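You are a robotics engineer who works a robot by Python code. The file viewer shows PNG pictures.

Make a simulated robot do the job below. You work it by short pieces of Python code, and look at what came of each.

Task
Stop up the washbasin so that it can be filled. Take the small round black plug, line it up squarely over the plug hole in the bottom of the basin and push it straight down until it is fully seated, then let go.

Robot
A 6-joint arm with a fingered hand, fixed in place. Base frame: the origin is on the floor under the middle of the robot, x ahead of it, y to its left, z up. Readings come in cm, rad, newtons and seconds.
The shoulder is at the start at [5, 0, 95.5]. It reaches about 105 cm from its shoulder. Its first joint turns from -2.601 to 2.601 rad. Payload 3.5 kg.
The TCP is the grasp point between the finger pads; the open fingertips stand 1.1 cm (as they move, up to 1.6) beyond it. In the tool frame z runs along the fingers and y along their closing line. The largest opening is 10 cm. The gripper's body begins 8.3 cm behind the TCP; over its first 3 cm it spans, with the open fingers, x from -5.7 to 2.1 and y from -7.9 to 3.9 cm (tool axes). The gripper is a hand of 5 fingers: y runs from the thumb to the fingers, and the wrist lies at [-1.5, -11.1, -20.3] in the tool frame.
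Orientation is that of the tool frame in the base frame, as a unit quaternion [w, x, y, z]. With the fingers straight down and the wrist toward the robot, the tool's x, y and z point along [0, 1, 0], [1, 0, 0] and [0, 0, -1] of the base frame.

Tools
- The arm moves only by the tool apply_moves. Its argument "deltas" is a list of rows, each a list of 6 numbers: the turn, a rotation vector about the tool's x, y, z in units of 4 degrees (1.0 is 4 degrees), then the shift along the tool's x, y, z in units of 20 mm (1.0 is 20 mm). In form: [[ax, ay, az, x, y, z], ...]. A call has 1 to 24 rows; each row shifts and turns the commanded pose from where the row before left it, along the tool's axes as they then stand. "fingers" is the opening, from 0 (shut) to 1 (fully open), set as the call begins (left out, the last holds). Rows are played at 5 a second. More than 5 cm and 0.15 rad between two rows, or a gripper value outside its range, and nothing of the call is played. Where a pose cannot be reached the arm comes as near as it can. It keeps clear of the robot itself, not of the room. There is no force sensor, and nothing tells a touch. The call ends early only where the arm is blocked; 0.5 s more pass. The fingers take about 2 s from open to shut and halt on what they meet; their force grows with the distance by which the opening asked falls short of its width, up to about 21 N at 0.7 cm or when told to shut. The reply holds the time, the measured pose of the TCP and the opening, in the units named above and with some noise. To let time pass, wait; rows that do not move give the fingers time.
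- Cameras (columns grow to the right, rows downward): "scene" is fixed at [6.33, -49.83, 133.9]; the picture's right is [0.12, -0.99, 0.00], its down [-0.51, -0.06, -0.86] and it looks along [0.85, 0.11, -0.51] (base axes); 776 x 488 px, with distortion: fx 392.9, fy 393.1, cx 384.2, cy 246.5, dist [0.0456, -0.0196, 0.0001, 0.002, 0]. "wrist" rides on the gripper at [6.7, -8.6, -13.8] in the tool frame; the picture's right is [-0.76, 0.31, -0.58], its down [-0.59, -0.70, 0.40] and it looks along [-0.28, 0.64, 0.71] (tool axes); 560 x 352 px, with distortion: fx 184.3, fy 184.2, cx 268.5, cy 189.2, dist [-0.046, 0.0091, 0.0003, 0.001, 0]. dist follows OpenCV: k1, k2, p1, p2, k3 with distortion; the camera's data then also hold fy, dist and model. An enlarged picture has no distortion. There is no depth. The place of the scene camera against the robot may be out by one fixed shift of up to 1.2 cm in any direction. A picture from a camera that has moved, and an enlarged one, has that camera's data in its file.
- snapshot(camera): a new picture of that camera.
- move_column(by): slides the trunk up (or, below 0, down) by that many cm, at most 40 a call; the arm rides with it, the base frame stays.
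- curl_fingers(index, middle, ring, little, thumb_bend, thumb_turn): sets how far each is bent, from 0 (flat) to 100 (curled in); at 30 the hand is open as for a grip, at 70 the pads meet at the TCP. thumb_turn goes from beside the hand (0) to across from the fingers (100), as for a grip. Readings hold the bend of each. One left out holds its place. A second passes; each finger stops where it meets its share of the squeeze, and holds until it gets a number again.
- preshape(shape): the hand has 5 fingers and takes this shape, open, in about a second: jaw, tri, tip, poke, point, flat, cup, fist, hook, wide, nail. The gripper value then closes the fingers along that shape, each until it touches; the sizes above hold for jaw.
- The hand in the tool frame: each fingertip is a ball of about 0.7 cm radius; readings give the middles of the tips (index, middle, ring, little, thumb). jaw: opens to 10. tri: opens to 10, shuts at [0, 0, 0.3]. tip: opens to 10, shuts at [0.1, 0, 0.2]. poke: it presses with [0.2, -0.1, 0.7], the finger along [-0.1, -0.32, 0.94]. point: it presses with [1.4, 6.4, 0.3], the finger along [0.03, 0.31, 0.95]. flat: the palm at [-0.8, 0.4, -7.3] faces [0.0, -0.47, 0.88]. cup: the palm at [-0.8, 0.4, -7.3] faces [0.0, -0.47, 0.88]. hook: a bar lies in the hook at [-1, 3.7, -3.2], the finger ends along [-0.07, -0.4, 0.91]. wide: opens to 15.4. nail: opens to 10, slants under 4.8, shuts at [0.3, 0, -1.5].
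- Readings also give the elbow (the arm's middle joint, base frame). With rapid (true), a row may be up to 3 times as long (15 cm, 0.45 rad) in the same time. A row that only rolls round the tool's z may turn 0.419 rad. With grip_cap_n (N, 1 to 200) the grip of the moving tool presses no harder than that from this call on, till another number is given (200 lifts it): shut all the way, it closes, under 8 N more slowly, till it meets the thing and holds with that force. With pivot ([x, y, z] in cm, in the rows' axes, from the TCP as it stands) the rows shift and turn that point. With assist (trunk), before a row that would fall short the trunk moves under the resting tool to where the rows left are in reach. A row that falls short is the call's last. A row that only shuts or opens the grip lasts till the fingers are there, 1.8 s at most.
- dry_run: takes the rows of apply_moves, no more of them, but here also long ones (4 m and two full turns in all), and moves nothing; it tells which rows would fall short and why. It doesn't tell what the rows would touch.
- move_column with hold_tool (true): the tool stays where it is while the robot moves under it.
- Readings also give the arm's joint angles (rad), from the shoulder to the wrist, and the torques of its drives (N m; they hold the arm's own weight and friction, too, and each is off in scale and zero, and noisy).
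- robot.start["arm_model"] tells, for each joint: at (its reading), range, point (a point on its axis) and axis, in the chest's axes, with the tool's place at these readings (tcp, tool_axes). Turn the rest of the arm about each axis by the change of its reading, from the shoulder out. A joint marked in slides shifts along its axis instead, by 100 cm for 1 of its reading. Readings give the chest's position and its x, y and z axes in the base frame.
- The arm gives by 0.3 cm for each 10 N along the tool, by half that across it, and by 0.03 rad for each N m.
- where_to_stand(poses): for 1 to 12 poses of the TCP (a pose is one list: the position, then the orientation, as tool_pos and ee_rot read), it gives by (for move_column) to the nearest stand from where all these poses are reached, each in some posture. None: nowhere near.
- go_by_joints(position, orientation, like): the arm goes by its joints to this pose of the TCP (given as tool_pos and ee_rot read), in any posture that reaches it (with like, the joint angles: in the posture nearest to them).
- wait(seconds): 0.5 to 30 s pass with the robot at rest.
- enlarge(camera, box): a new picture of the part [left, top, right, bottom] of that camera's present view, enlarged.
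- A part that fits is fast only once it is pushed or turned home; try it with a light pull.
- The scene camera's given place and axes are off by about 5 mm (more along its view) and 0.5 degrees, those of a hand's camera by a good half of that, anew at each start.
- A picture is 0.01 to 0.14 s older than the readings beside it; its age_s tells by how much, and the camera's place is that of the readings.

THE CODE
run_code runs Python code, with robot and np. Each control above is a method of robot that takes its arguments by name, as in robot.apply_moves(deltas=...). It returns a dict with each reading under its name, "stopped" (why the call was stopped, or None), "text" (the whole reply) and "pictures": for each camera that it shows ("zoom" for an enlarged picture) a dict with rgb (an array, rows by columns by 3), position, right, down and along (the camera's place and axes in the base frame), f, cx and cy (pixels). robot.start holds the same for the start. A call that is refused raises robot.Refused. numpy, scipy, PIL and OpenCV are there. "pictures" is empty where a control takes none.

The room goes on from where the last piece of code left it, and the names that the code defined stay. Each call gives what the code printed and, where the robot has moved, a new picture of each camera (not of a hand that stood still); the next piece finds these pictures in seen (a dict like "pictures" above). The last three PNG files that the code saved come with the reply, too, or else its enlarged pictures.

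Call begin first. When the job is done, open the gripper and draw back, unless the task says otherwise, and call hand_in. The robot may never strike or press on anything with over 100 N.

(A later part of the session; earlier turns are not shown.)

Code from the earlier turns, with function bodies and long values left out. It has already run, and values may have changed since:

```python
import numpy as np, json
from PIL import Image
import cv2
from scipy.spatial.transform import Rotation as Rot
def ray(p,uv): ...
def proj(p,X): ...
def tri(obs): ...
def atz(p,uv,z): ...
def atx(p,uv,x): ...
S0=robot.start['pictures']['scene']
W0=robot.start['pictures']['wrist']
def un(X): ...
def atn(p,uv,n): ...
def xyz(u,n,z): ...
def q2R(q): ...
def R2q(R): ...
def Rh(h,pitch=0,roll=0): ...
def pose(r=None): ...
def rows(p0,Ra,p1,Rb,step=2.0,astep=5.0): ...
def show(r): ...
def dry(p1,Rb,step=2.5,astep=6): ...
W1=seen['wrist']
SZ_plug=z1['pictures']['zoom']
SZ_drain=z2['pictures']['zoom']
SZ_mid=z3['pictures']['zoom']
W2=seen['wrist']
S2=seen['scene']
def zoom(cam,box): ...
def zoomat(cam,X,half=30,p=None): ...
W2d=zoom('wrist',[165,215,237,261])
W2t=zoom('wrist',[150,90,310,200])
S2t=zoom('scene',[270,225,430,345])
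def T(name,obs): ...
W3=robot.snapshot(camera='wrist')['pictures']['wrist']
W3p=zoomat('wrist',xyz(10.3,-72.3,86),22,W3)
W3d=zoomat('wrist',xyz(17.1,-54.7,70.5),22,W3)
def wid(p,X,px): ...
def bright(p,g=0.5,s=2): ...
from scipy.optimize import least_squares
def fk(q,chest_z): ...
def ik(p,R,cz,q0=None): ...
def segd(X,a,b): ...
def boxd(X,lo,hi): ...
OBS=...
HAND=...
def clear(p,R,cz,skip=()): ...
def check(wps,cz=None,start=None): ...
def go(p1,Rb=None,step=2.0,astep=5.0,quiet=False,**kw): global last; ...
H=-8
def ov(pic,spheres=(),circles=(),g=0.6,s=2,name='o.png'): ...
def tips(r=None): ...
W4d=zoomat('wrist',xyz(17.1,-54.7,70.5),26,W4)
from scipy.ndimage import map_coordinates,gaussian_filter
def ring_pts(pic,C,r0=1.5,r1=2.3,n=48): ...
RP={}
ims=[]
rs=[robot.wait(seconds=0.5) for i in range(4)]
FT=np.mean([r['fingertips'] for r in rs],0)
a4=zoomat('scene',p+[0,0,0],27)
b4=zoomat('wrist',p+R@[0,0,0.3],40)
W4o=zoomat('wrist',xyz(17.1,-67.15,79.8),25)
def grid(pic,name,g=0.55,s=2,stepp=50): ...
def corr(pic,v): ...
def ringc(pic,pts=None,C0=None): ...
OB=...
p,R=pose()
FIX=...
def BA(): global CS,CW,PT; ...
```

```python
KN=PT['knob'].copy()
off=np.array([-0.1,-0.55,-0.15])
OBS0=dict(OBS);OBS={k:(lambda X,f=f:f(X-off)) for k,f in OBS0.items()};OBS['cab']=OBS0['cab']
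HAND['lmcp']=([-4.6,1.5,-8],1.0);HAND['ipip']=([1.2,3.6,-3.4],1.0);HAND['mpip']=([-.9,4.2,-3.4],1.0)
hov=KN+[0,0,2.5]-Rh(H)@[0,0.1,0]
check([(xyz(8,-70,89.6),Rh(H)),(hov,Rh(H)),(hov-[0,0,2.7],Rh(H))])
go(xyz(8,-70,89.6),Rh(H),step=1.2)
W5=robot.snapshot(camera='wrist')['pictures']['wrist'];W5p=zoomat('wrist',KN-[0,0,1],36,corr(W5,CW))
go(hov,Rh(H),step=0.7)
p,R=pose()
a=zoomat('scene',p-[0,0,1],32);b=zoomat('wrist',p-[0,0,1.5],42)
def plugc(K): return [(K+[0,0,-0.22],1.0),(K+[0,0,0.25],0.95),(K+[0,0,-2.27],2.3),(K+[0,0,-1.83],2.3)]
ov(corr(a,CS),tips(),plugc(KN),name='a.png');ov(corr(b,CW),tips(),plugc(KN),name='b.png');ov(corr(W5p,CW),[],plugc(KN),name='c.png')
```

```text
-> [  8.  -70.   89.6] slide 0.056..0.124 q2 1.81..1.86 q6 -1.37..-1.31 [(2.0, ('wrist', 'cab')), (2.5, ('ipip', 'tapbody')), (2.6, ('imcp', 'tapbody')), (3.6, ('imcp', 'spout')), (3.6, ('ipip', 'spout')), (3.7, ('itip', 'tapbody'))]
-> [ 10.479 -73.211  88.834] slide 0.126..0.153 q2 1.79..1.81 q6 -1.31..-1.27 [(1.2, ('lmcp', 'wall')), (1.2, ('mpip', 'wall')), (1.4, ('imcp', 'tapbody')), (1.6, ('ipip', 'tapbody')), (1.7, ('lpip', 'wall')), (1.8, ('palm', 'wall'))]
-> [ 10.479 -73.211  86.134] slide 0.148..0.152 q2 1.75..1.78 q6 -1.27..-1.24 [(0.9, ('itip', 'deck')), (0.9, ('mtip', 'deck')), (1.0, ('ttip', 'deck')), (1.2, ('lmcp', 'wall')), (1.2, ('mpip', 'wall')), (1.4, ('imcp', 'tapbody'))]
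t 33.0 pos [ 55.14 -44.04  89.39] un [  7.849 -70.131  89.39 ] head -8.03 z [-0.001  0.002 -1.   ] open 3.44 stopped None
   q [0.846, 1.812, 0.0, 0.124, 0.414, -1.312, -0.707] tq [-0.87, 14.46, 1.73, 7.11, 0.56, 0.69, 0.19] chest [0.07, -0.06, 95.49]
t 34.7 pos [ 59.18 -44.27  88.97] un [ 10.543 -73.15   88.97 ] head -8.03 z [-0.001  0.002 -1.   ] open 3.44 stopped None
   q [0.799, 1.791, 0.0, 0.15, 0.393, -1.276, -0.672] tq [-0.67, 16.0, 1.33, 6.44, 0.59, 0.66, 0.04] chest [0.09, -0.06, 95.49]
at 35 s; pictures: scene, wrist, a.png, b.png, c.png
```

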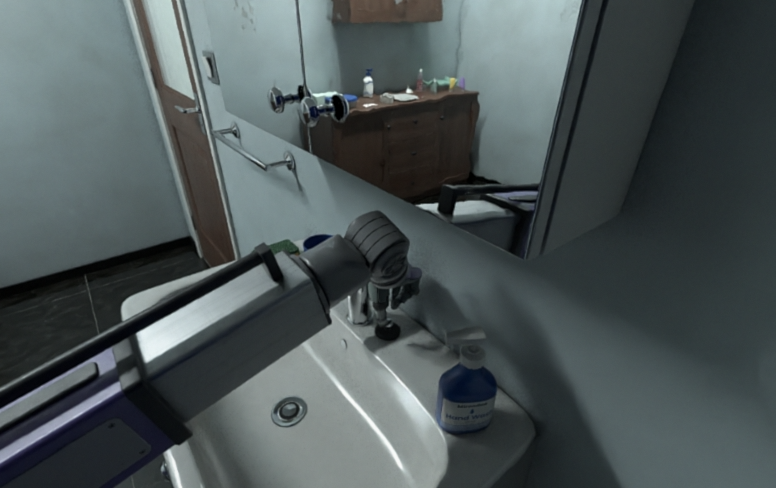

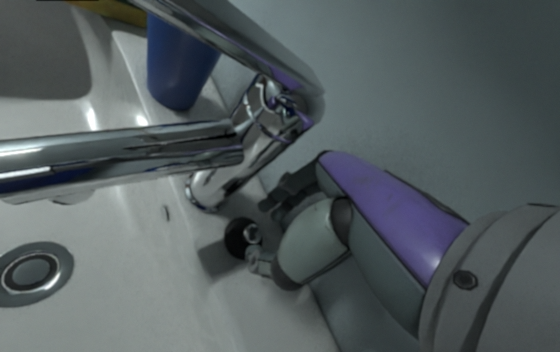

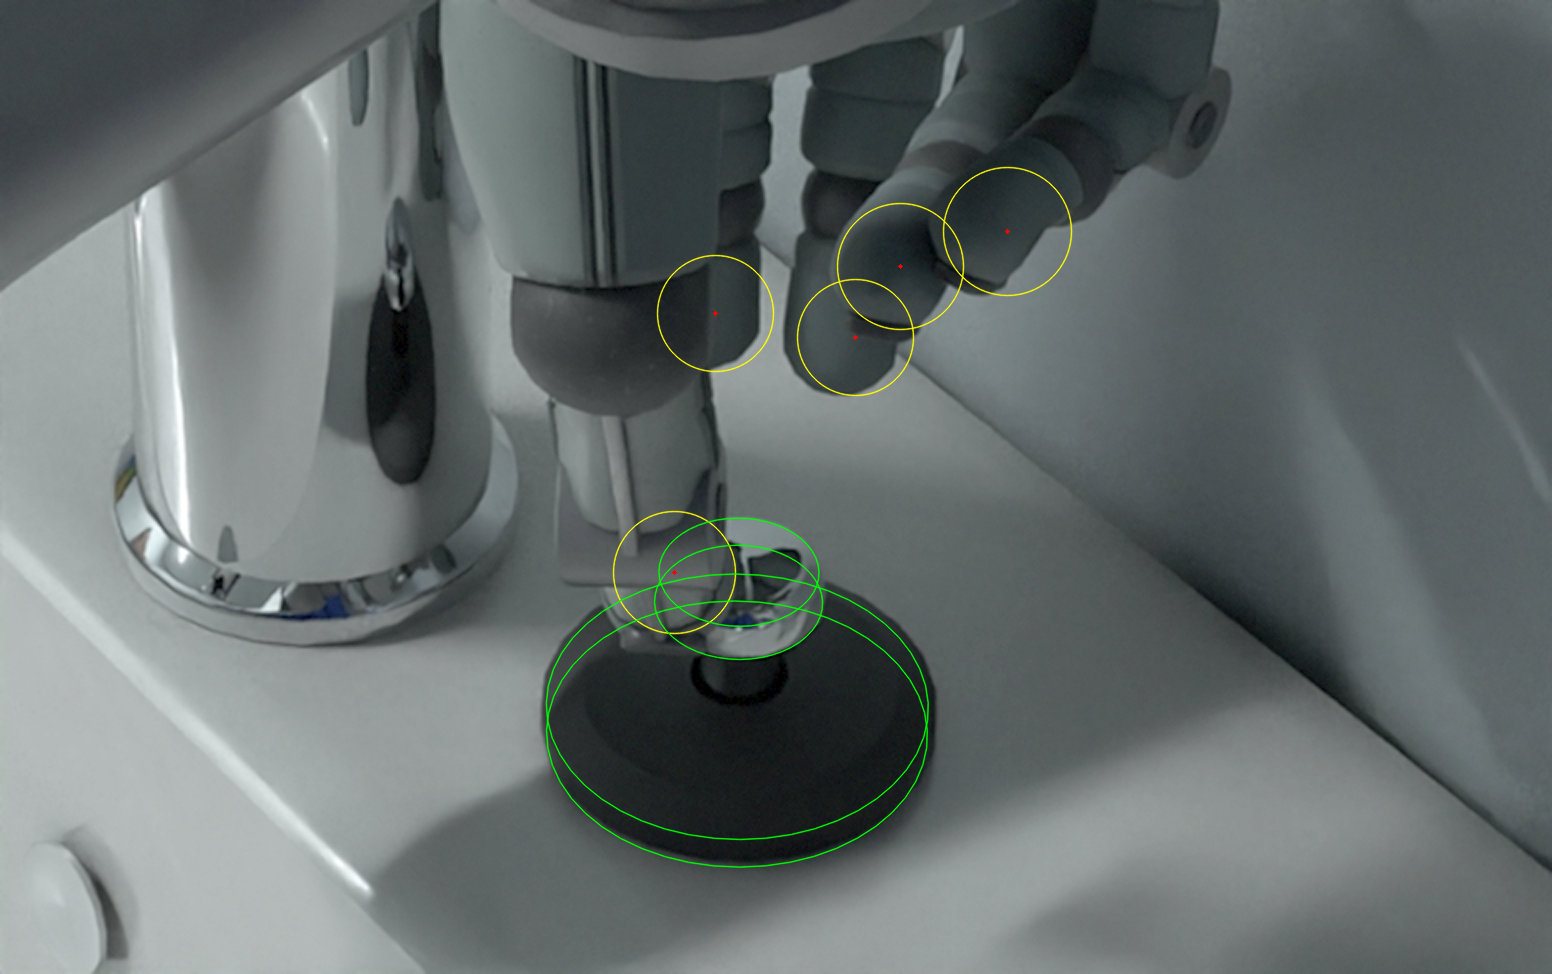

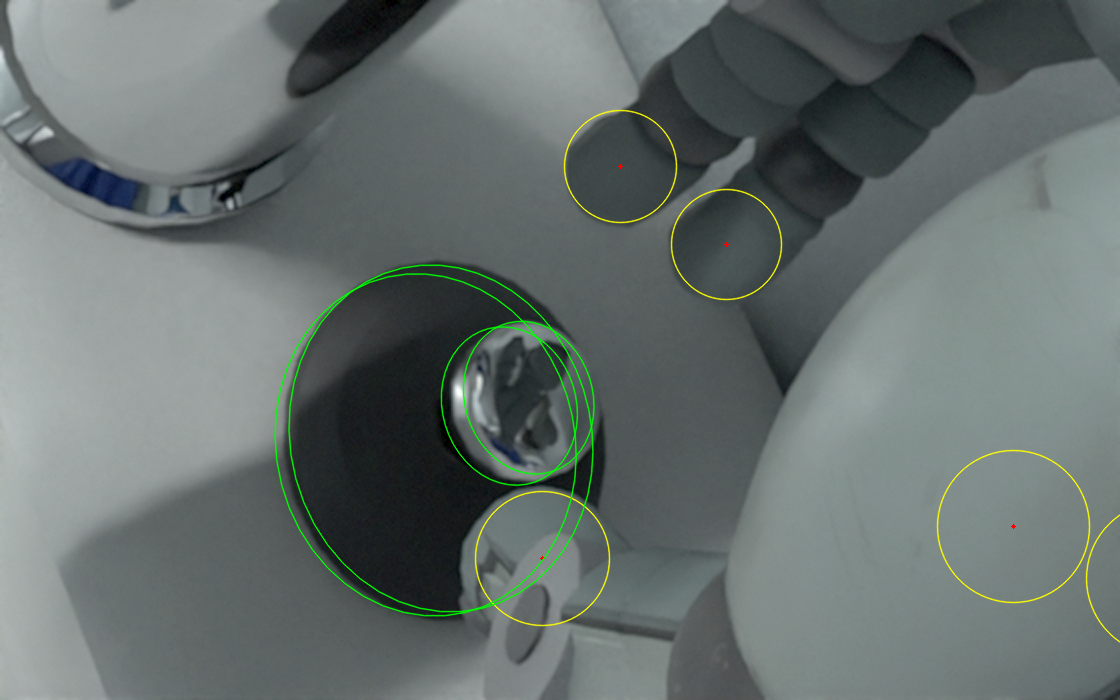

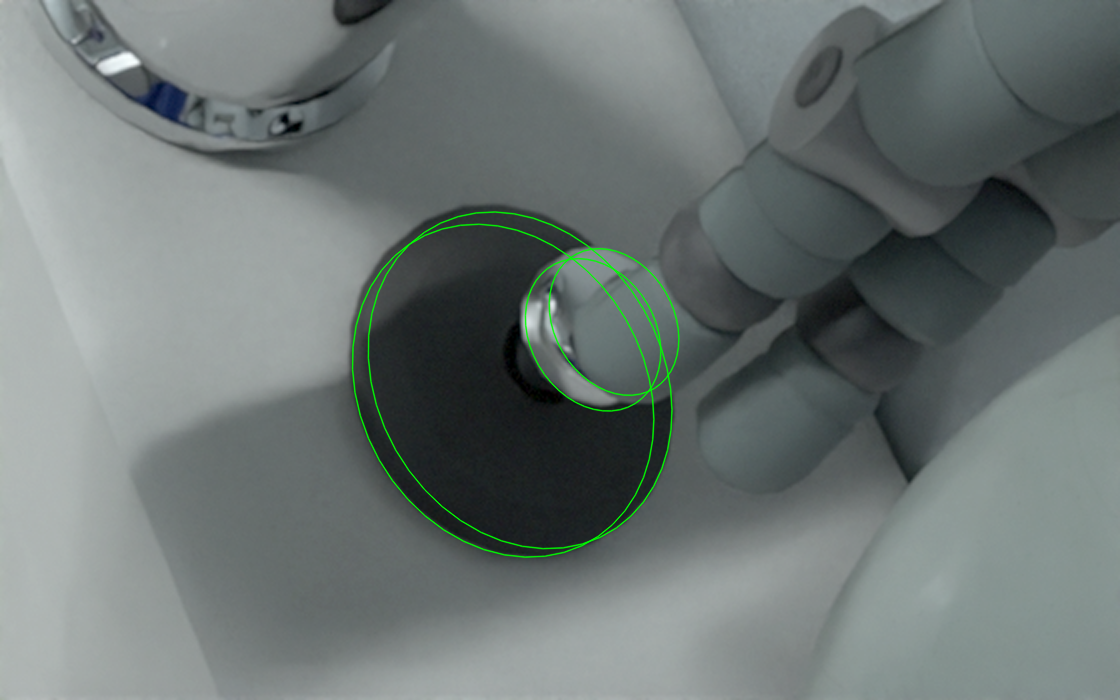

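```python
G=KN+[0,0,-0.2]-Rh(H)@[0,0.1,0]+xyz(-0.03,0,0)
go(G,Rh(H),step=0.5)
last=robot.wait(seconds=0.5);show(last)
p,R=pose();print('knob in tool',R.T@(KN-p),last['fingertips'])
a=zoomat('scene',p-[0,0,0],32);b=zoomat('wrist',p-[0,0,0.5],42)
ov(corr(a,CS),tips(),plugc(KN),name='a.png');ov(corr(b,CW),tips(),plugc(KN),name='b.png')
```

```text
t 36.2 pos [ 59.04 -44.28  86.12] un [ 10.437 -73.058  86.12 ] head -8.03 z [-0.001  0.002 -1.   ] open 3.44 stopped None
   q [0.801, 1.749, 0.0, 0.145, 0.4, -1.237, -0.691] tq [-0.39, 15.98, 1.11, 4.83, 0.5, 0.57, 0.09] chest [0.09, -0.06, 95.49]
t 36.7 pos [ 59.04 -44.28  86.14] un [ 10.437 -73.058  86.14 ] head -8.11 z [-0.001  0.002 -1.   ] open 3.44 stopped None
   q [0.801, 1.749, 0.0, 0.145, 0.4, -1.237, -0.691] tq [-1.45, 16.57, 1.68, 4.89, 0.48, 0.46, 0.04] chest [0.09, -0.06, 95.49]
knob in tool [-0.058  0.247 -0.195] [[0.82, 2.37, 0.45], [-0.93, 2.35, 0.42], [-2.3, -1.6, -4.01], [-3.48, -1.6, -4.74], [0.01, -2.48, 0.21]]
at 37 s; pictures: scene, wrist, a.png, b.png
```

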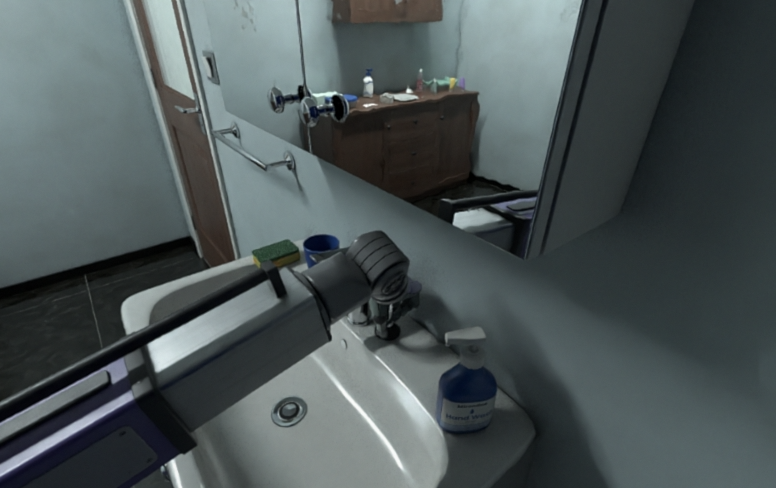

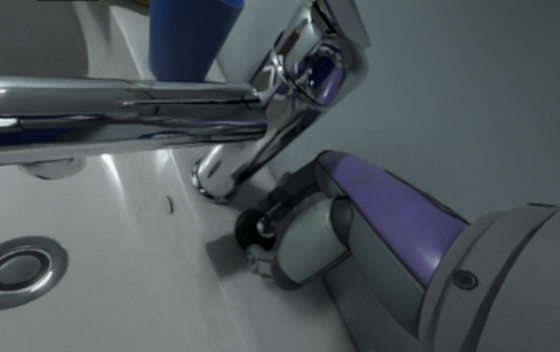

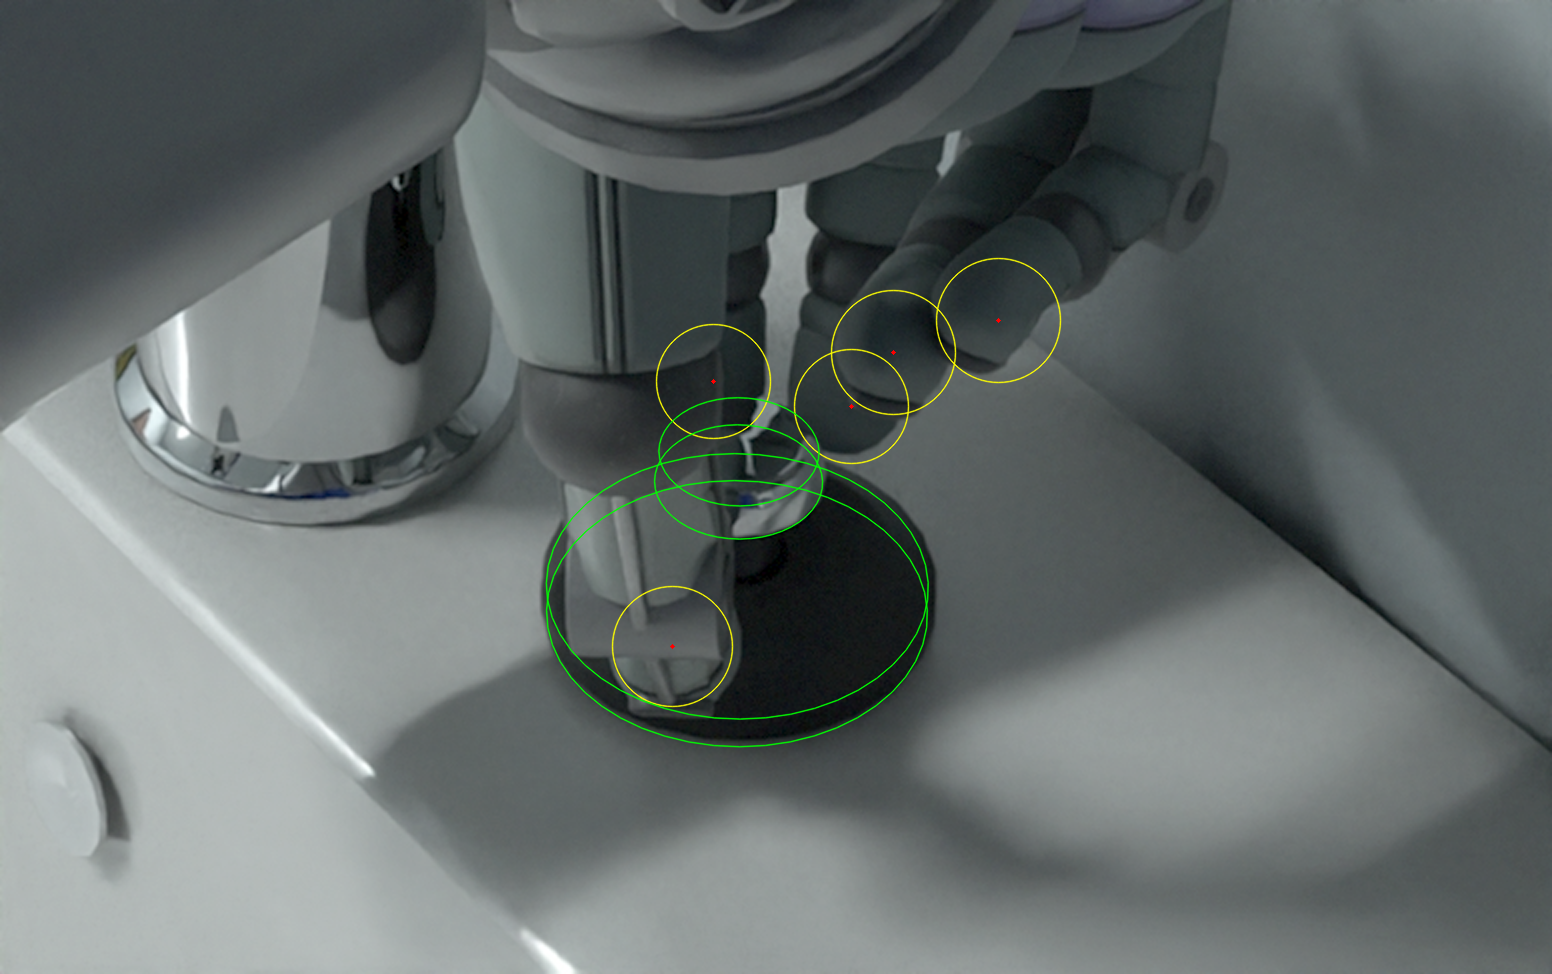

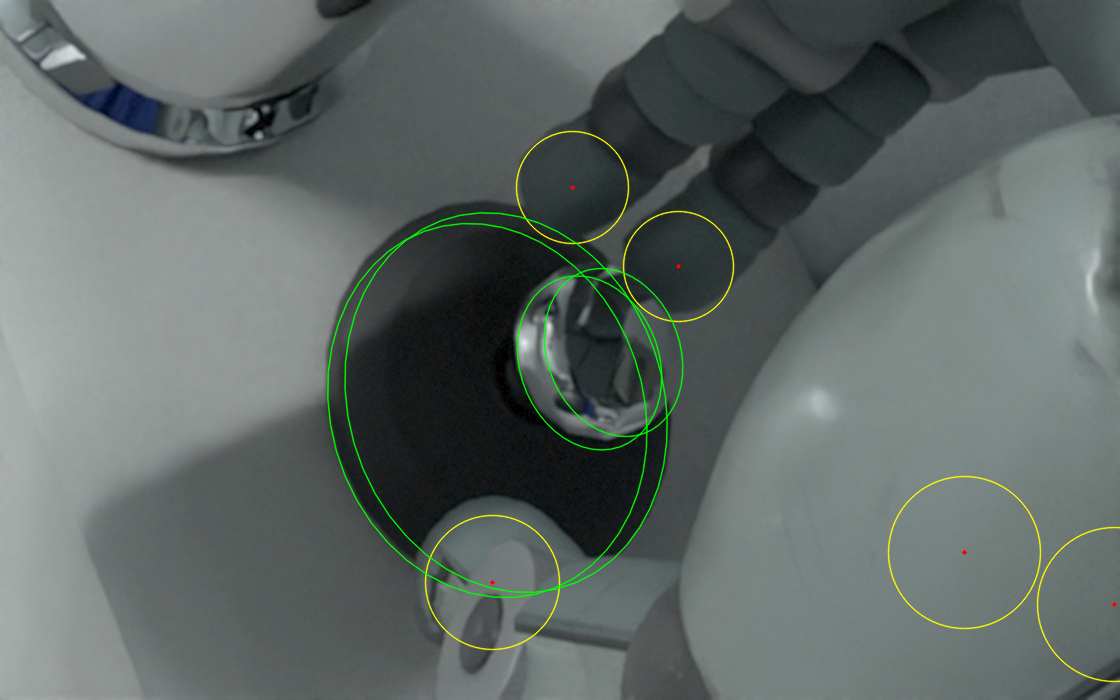

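```python
last=robot.apply_moves(deltas=[[0,0,0,0,0.09,0],[0]*6]);show(last)
last=robot.apply_moves(deltas=[[0]*6]*3,fingers=0.0,grip_cap_n=7);show(last);print(last['text'])
last=robot.wait(seconds=1.0);print(last['opening'],last['fingertips'],last['bend'])
p,R=pose();print('knob in tool',R.T@(KN-p))
a=zoomat('scene',p-[0,0,0],32);b=zoomat('wrist',p-[0,0,0.5],42)
ov(corr(a,CS),tips(),plugc(KN),name='a.png');ov(corr(b,CW),tips(),plugc(KN),name='b.png')
```

```text
t 37.2 pos [ 59.32 -44.34  86.13] un [ 10.592 -73.299  86.13 ] head -8.11 z [-0.001  0.002 -1.   ] open 3.44 stopped None
   q [0.799, 1.747, 0.0, 0.147, 0.4, -1.236, -0.691] tq [-0.86, 16.66, 0.97, 5.62, 0.44, 0.58, 0.05] chest [0.09, -0.06, 95.49]
t 39.3 pos [ 59.36 -44.37  86.14] un [ 10.6   -73.348  86.14 ] head -8.11 z [-0.001  0.002 -1.   ] open 1.49 stopped None
   q [0.799, 1.747, 0.0, 0.147, 0.4, -1.236, -0.691] tq [-1.81, 16.43, 0.92, 5.01, 0.59, 0.46, 0.11] chest [0.09, -0.06, 95.49]
t: 39.3
tool_pos: [59.36, -44.37, 86.14]
ee_rot: [-0.001, 0.755, 0.655, 0.0]
opening: 1.49
shape: tri
bend: [67.0, 66.0, 99.0, 100.0, 63.0, 100.0]
fingertips: [[0.85, 1.27, 0.25], [-0.94, 1.07, 0.38], [-2.4, -1.98, -5.0], [-3.11, -1.72, -5.93], [0.08, -1.61, 0.28]]
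joint angles: [0.799, 1.747, 0.0, 0.147, 0.4, -1.236, -0.691]
joint torques: [-1.81, 16.43, 0.92, 5.01, 0.59, 0.46, 0.11]
elbow: [41.08, -37.33, 104.67]
joints allow a turn about the tool's z of: [2.443, -0.524]
trunk travel left (down, up): [-45.0, 26.0]
chest position: [0.09, -0.06, 95.49]
chest axes: [[1.0, 0.0, -0.0005], [0.0, 1.0, 0.0004], [0.0005, -0.0004, 1.0]]
1.49 [[0.85, 1.27, 0.25], [-0.81, 1.09, 0.44], [-2.27, -1.94, -5.51], [-3.11, -1.68, -6.32], [0.08, -1.61, 0.28]] [67.0, 66.0, 100.0, 100.0, 63.0, 100.0]
knob in tool [-0.014 -0.082 -0.184]
at 40 s; pictures: scene, wrist, a.png, b.png
```

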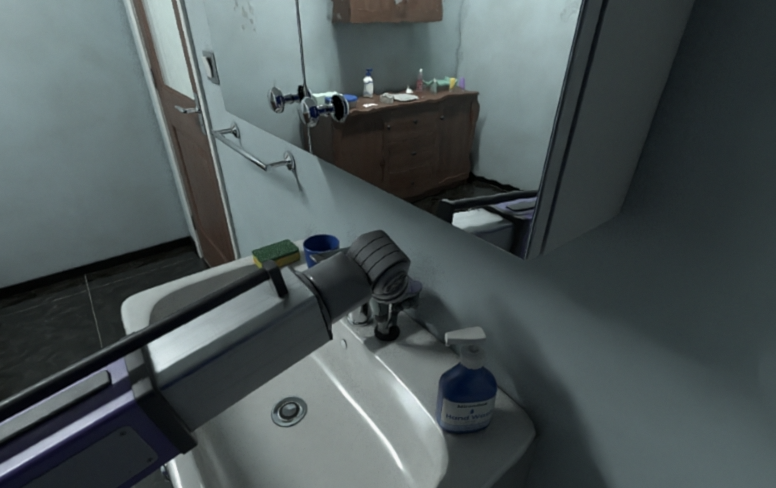

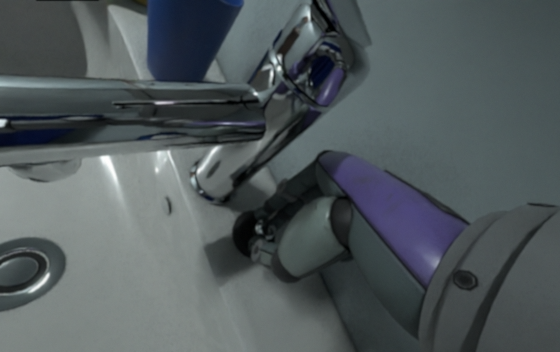

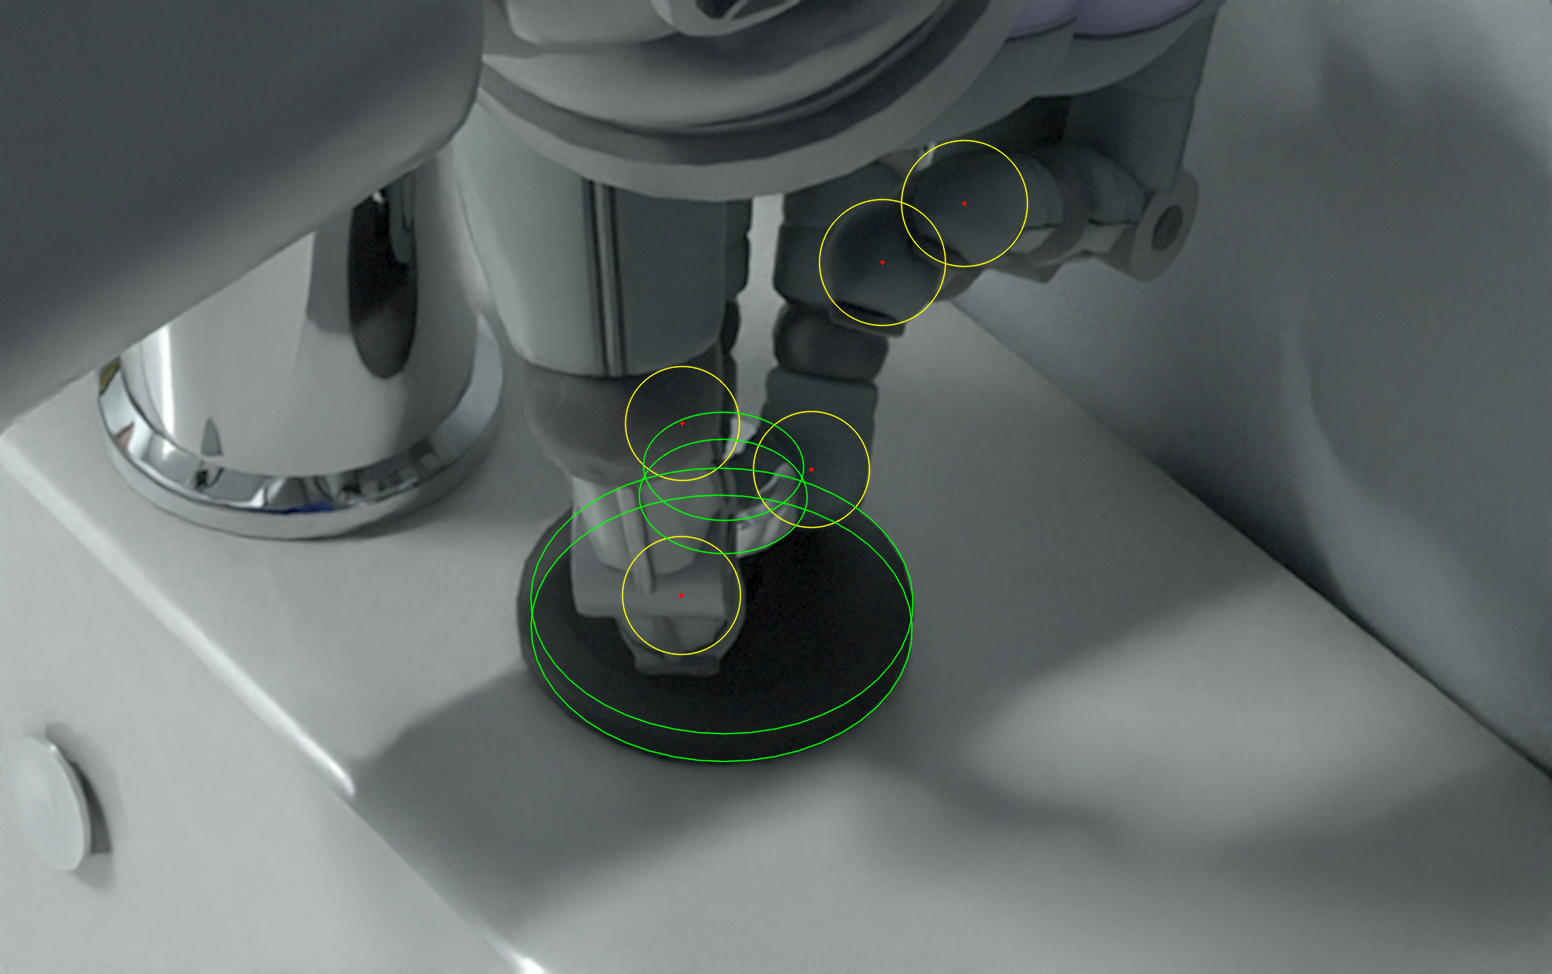

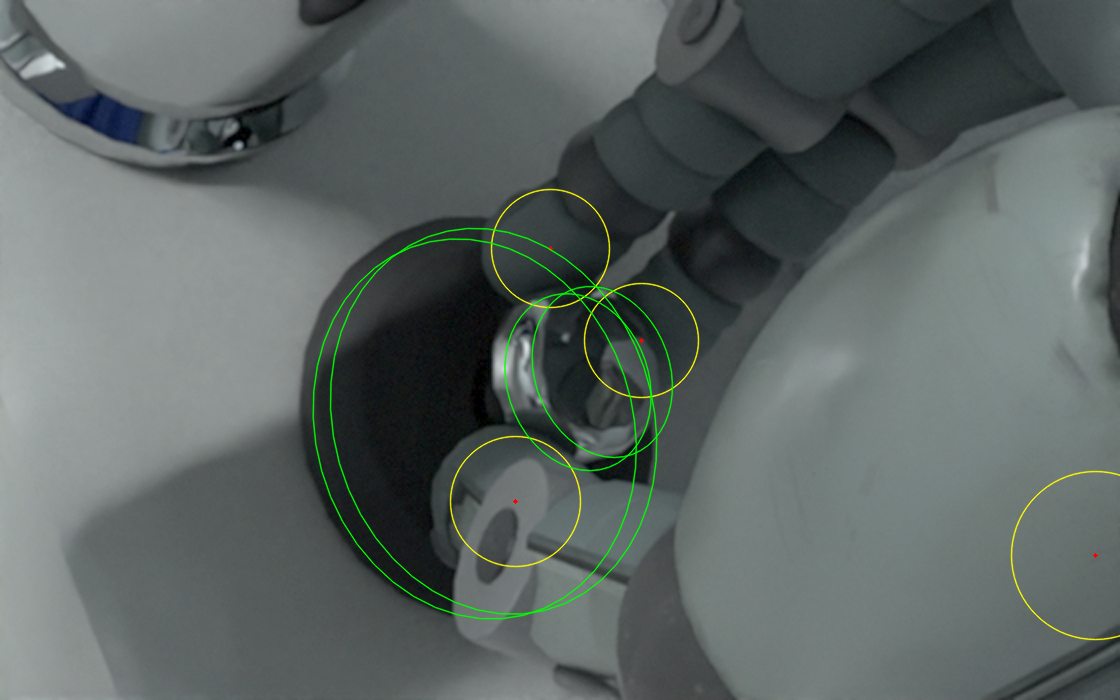

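```python
last=robot.apply_moves(deltas=[[0]*6]*4,grip_cap_n=12);print(last['opening'],last['fingertips'])
p,R=pose()
go(p+[0,0,2.0]+xyz(-0.1,0.2,0),Rh(H),step=0.5)
print(last['opening'],last['fingertips'])
p,R=pose()
KT=np.array([0.17,-0.03,-0.2])
a=zoomat('scene',p-[0,0,0.5],32);b=zoomat('wrist',p-[0,0,0.5],42)
ov(corr(a,CS),[],plugc(p+R@KT),name='a.png',g=0.5);ov(corr(b,CW),[],plugc(p+R@KT),name='b.png',g=0.5)
```

```text
1.29 [[0.85, 1.28, 0.3], [-0.84, 1.06, 0.44], [-2.27, -1.94, -5.51], [-3.11, -1.68, -6.32], [0.12, -1.42, 0.24]]
t 42.7 pos [ 59.17 -44.13  88.13] un [ 10.635 -73.044  88.13 ] head -8.11 z [-0.001  0.002 -1.   ] open 1.25 stopped None
   q [0.799, 1.778, 0.0, 0.148, 0.394, -1.265, -0.677] tq [-0.81, 16.39, 0.96, 5.23, 0.62, 0.42, 0.2] chest [0.09, -0.06, 95.49]
1.25 [[0.76, 1.2, 0.21], [-0.82, 1.06, 0.34], [-2.27, -1.94, -5.51], [-3.11, -1.68, -6.32], [0.17, -1.6, 0.29]]
at 43 s; pictures: scene, wrist, a.png, b.png
```

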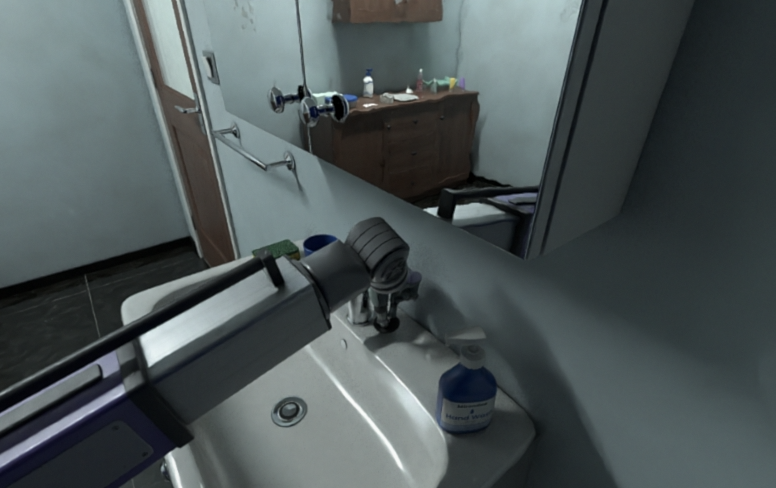

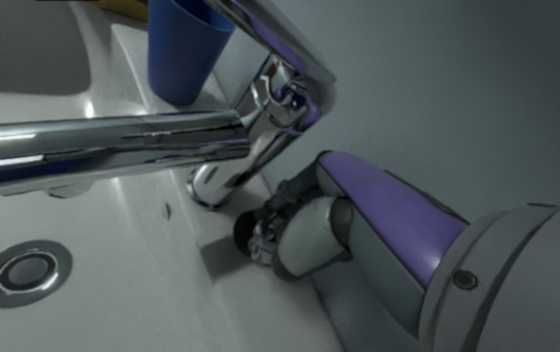

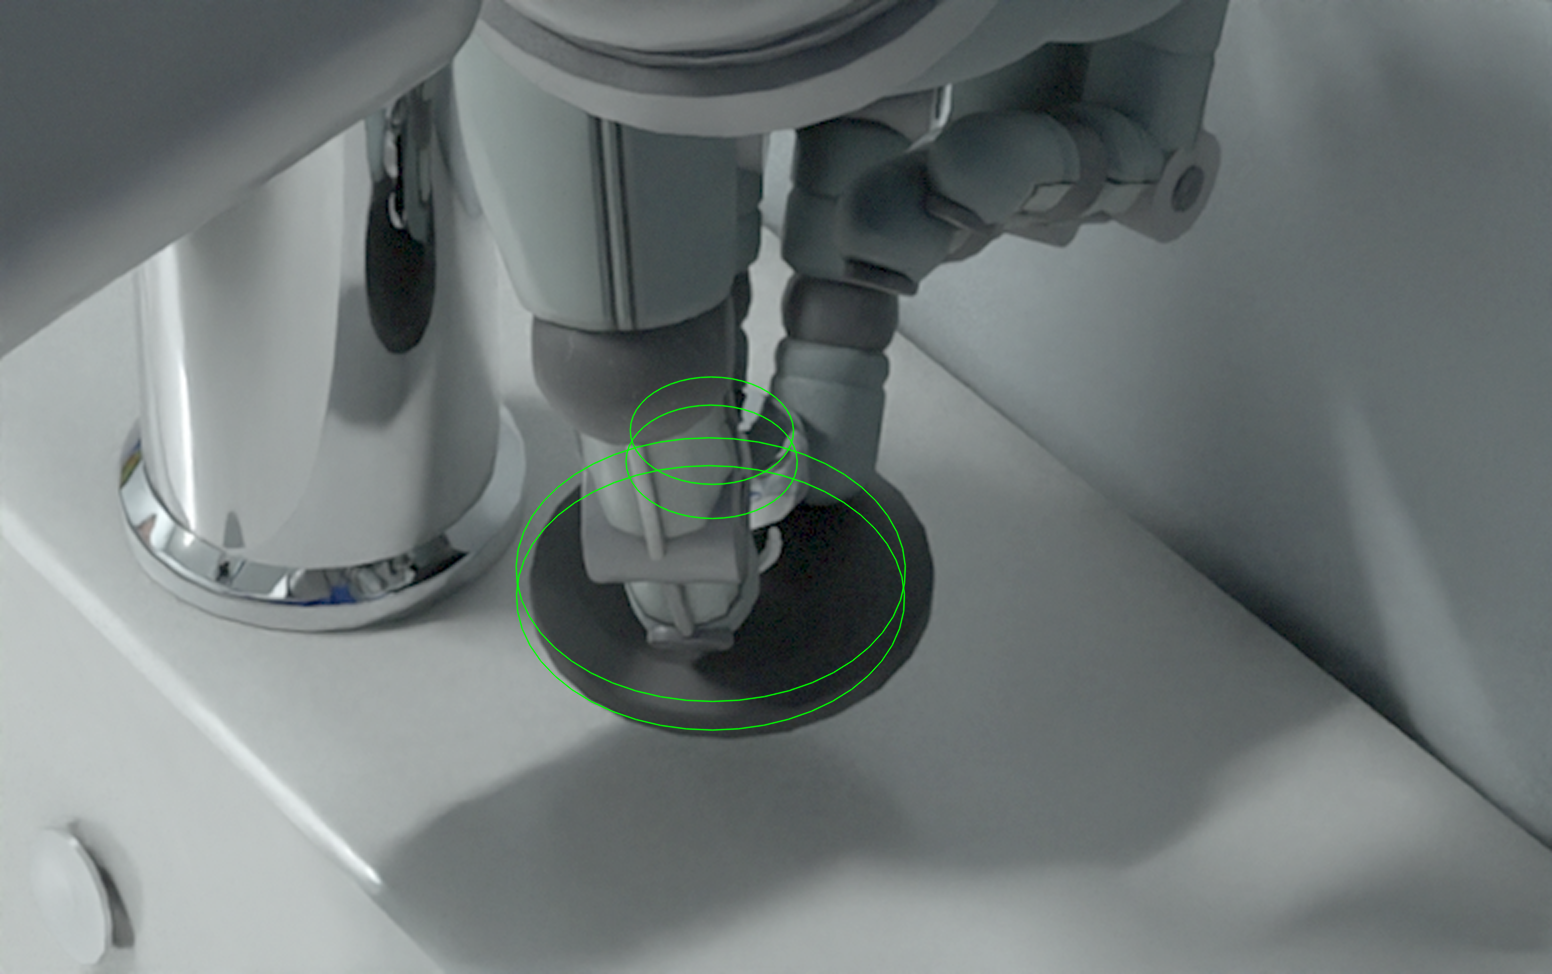

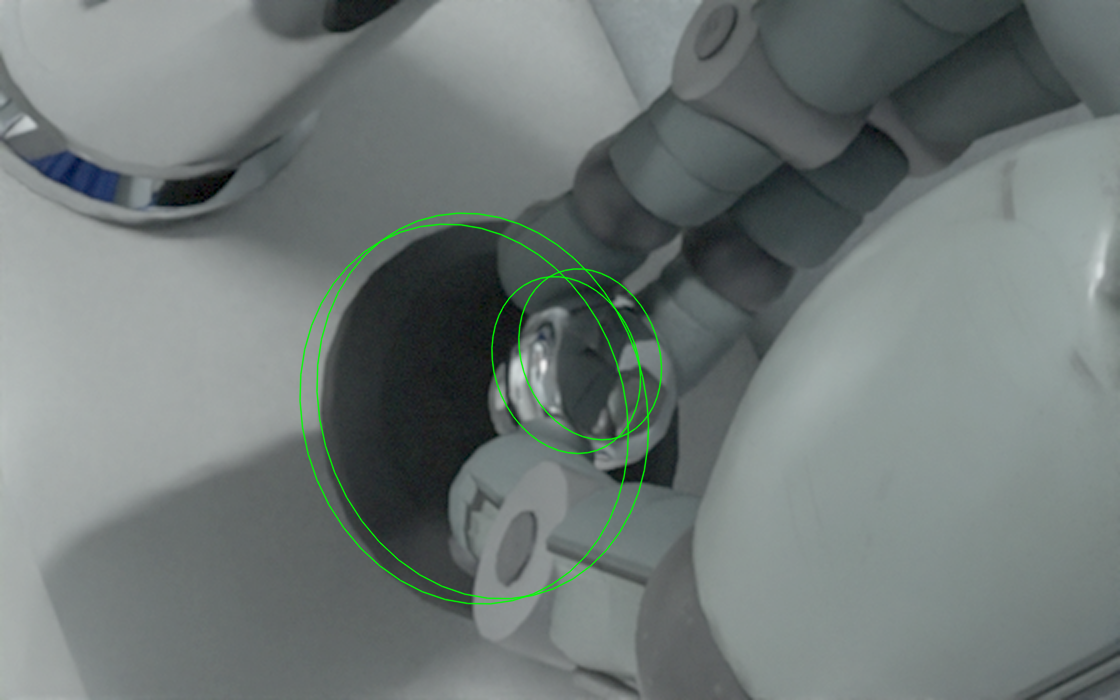

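```python
check([(xyz(8,-70,88.3),Rh(H)),(xyz(6,-61.5,88.5),Rh(H))])
go(xyz(8,-70,88.3),Rh(H),step=0.8)
go(xyz(6,-61.5,88.5),Rh(H),step=1.2)
print(last['opening'],last['fingertips'])
DR=PT['drain'].copy()
for cz in (100,105,110,115,121): print(cz,ik(*pose(),cz),clear(*pose(),cz)[:2])
for h in (-8,5,15,25):
    print(h);check([(xyz(7,-58,81),Rh(h)),(DR+[0,0,8],Rh(h)),(DR+[0,0,1.8],Rh(h))],cz=121)
p,R=pose()
a=zoomat('scene',p-[0,0,1],26);b=zoomat('wrist',p-[0,0,1],36)
grid(a,'a.png');grid(b,'b.png')
```

```text
-> [  8.  -70.   88.3] slide 0.121..0.147 q2 1.78..1.79 q6 -1.29..-1.27 [(1.2, ('imcp', 'tapbody')), (1.4, ('ipip', 'tapbody')), (1.6, ('lmcp', 'wall')), (1.7, ('mpip', 'wall')), (2.0, ('imcp', 'spout')), (2.0, ('itip', 'tapbody'))]
-> [  6.  -61.5  88.5] slide 0.041..0.114 q2 1.79..1.83 q6 -1.35..-1.30 [(2.6, ('ipip', 'tapbody')), (2.8, ('imcp', 'tapbody')), (3.1, ('itip', 'deck')), (3.1, ('mtip', 'deck')), (3.2, ('ttip', 'deck')), (3.5, ('imcp', 'spout'))]
t 44.4 pos [ 55.13 -43.86  88.36] un [  7.969 -69.997  88.36 ] head -7.87 z [ 0.001 -0.004 -1.   ] open 1.25 stopped None
   q [0.845, 1.792, 0.0, 0.12, 0.417, -1.292, -0.723] tq [-1.36, 16.05, 0.94, 6.84, 0.49, 0.47, 0.16] chest [0.08, -0.06, 95.49]
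t 46.4 pos [ 47.71 -39.49  88.59] un [  5.812 -61.66   88.59 ] head -7.86 z [ 0.002 -0.006 -1.   ] open 1.25 stopped None
   q [0.895, 1.831, 0.0, 0.04, 0.436, -1.347, -0.752] tq [-0.53, 14.17, 1.25, 8.02, 0.6, 0.46, 0.19] chest [0.06, -0.05, 95.49]
1.25 [[0.76, 1.2, 0.21], [-0.82, 1.06, 0.34], [-2.27, -1.94, -5.51], [-3.11, -1.68, -6.32], [0.17, -1.6, 0.29]]
100 [ 0.896  1.744  0.     0.032  0.446 -1.268 -0.791] [(4.6, 'mtip', 'deck'), (5.3, 'itip', 'deck')]
105 [ 0.896  1.646  0.     0.026  0.461 -1.181 -0.836] [(4.6, 'mtip', 'deck'), (5.3, 'itip', 'deck')]
110 [ 0.896  1.547  0.     0.025  0.482 -1.092 -0.886] [(4.6, 'mtip', 'deck'), (5.3, 'itip', 'deck')]
115 [ 0.896  1.449  0.     0.028  0.509 -1.006 -0.94 ] [(4.6, 'mtip', 'deck'), (5.3, 'itip', 'deck')]
121 [ 0.896  1.334  0.     0.039  0.55  -0.907 -1.011] [(4.6, 'mtip', 'deck'), (5.3, 'itip', 'deck')]
-8
-> [  7. -58.  81.] slide 0.028..0.037 q2 1.17..1.32 q6 -0.90..-0.77 [(4.1, ('mtip', 'deck')), (4.3, ('mpip', 'deck')), (4.7, ('rpip', 'deck')), (4.8, ('imcp', 'spout')), (5.0, ('itip', 'deck')), (5.1, ('lpip', 'deck'))]
-> [ 16.817 -55.074  78.31 ] slide 0.014..0.026 q2 1.10..1.16 q6 -0.75..-0.60 [(1.1, ('palm', 'spout')), (2.9, ('mmcp', 'spout')), (3.1, ('imcp', 'spout')), (4.1, ('lmcp', 'spout')), (4.1, ('palm2', 'spout')), (4.9, ('mpip', 'deck'))]
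-> [ 16.817 -55.074  72.11 ] slide 0.016..0.045 q2 0.99..1.09 q6 -0.59..-0.51 [(1.4, ('cam', 'frontrim')), (1.5, ('palm', 'spout')), (4.2, ('mmcp', 'spout')), (4.2, ('palm2', 'spout')), (4.5, ('lmcp', 'spout')), (5.4, ('wrist', 'frontrim'))]
5
-> [  7. -58.  81.] slide 0.039..0.048 q2 1.19..1.32 q6 -0.92..-0.91 [(4.1, ('mtip', 'deck')), (4.5, ('imcp', 'spout')), (4.6, ('mpip', 'deck')), (4.6, ('rpip', 'deck')), (4.7, ('lpip', 'deck')), (5.1, ('itip', 'deck'))]
-> [ 16.817 -55.074  78.31 ] slide 0.030..0.045 q2 1.12..1.18 q6 -0.91..-0.75 [(0.8, ('palm', 'spout')), (2.8, ('mmcp', 'spout')), (3.4, ('imcp', 'spout')), (3.5, ('palm2', 'spout')), (3.6, ('lmcp', 'spout')), (4.9, ('lpip', 'deck'))]
-> [ 16.817 -55.074  72.11 ] slide 0.032..0.060 q2 1.01..1.11 q6 -0.74..-0.67 [(1.2, ('palm', 'spout')), (1.6, ('cam', 'frontrim')), (3.6, ('palm2', 'spout')), (4.1, ('lmcp', 'spout')), (4.5, ('mmcp', 'spout')), (5.7, ('cuff', 'spout'))]
15
-> [  7. -58.  81.] slide 0.040..0.065 q2 1.20..1.32 q6 -1.05..-0.92 [(4.2, ('mtip', 'deck')), (4.4, ('imcp', 'spout')), (4.4, ('lpip', 'deck')), (4.6, ('rpip', 'deck')), (4.8, ('mpip', 'deck')), (5.2, ('ipip', 'spout'))]
-> [ 16.817 -55.074  78.31 ] slide 0.045..0.062 q2 1.13..1.19 q6 -1.03..-0.87 [(0.6, ('palm', 'spout')), (2.8, ('mmcp', 'spout')), (3.0, ('palm2', 'spout')), (3.3, ('lmcp', 'spout')), (3.6, ('imcp', 'spout')), (4.7, ('lpip', 'deck'))]
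-> [ 16.817 -55.074  72.11 ] slide 0.047..0.074 q2 1.03..1.12 q6 -0.87..-0.80 [(1.0, ('palm', 'spout')), (2.1, ('cam', 'frontrim')), (3.1, ('palm2', 'spout')), (3.8, ('lmcp', 'spout')), (4.8, ('mmcp', 'spout')), (5.1, ('cuff', 'spout'))]
25
-> [  7. -58.  81.] slide 0.042..0.083 q2 1.21..1.32 q6 -1.16..-0.93 [(4.2, ('mtip', 'deck')), (4.3, ('lpip', 'deck')), (4.4, ('imcp', 'spout')), (4.4, ('wrist', 'soap')), (4.6, ('rpip', 'deck')), (5.1, ('mmcp', 'spout'))]
-> [ 16.817 -55.074  78.31 ] slide 0.062..0.080 q2 1.14..1.21 q6 -1.15..-1.00 [(0.4, ('palm', 'spout')), (2.4, ('palm2', 'spout')), (2.8, ('mmcp', 'spout')), (3.1, ('lmcp', 'spout')), (3.9, ('imcp', 'spout')), (4.5, ('lpip', 'deck'))]
-> [ 16.817 -55.074  72.11 ] slide 0.064..0.090 q2 1.04..1.13 q6 -0.99..-0.92 [(0.8, ('palm', 'spout')), (2.5, ('palm2', 'spout')), (3.0, ('cam', 'frontrim')), (3.7, ('lmcp', 'spout')), (4.4, ('cuff', 'spout')), (5.1, ('mmcp', 'spout'))]
at 46 s; pictures: scene, wrist, a.png, b.png
```

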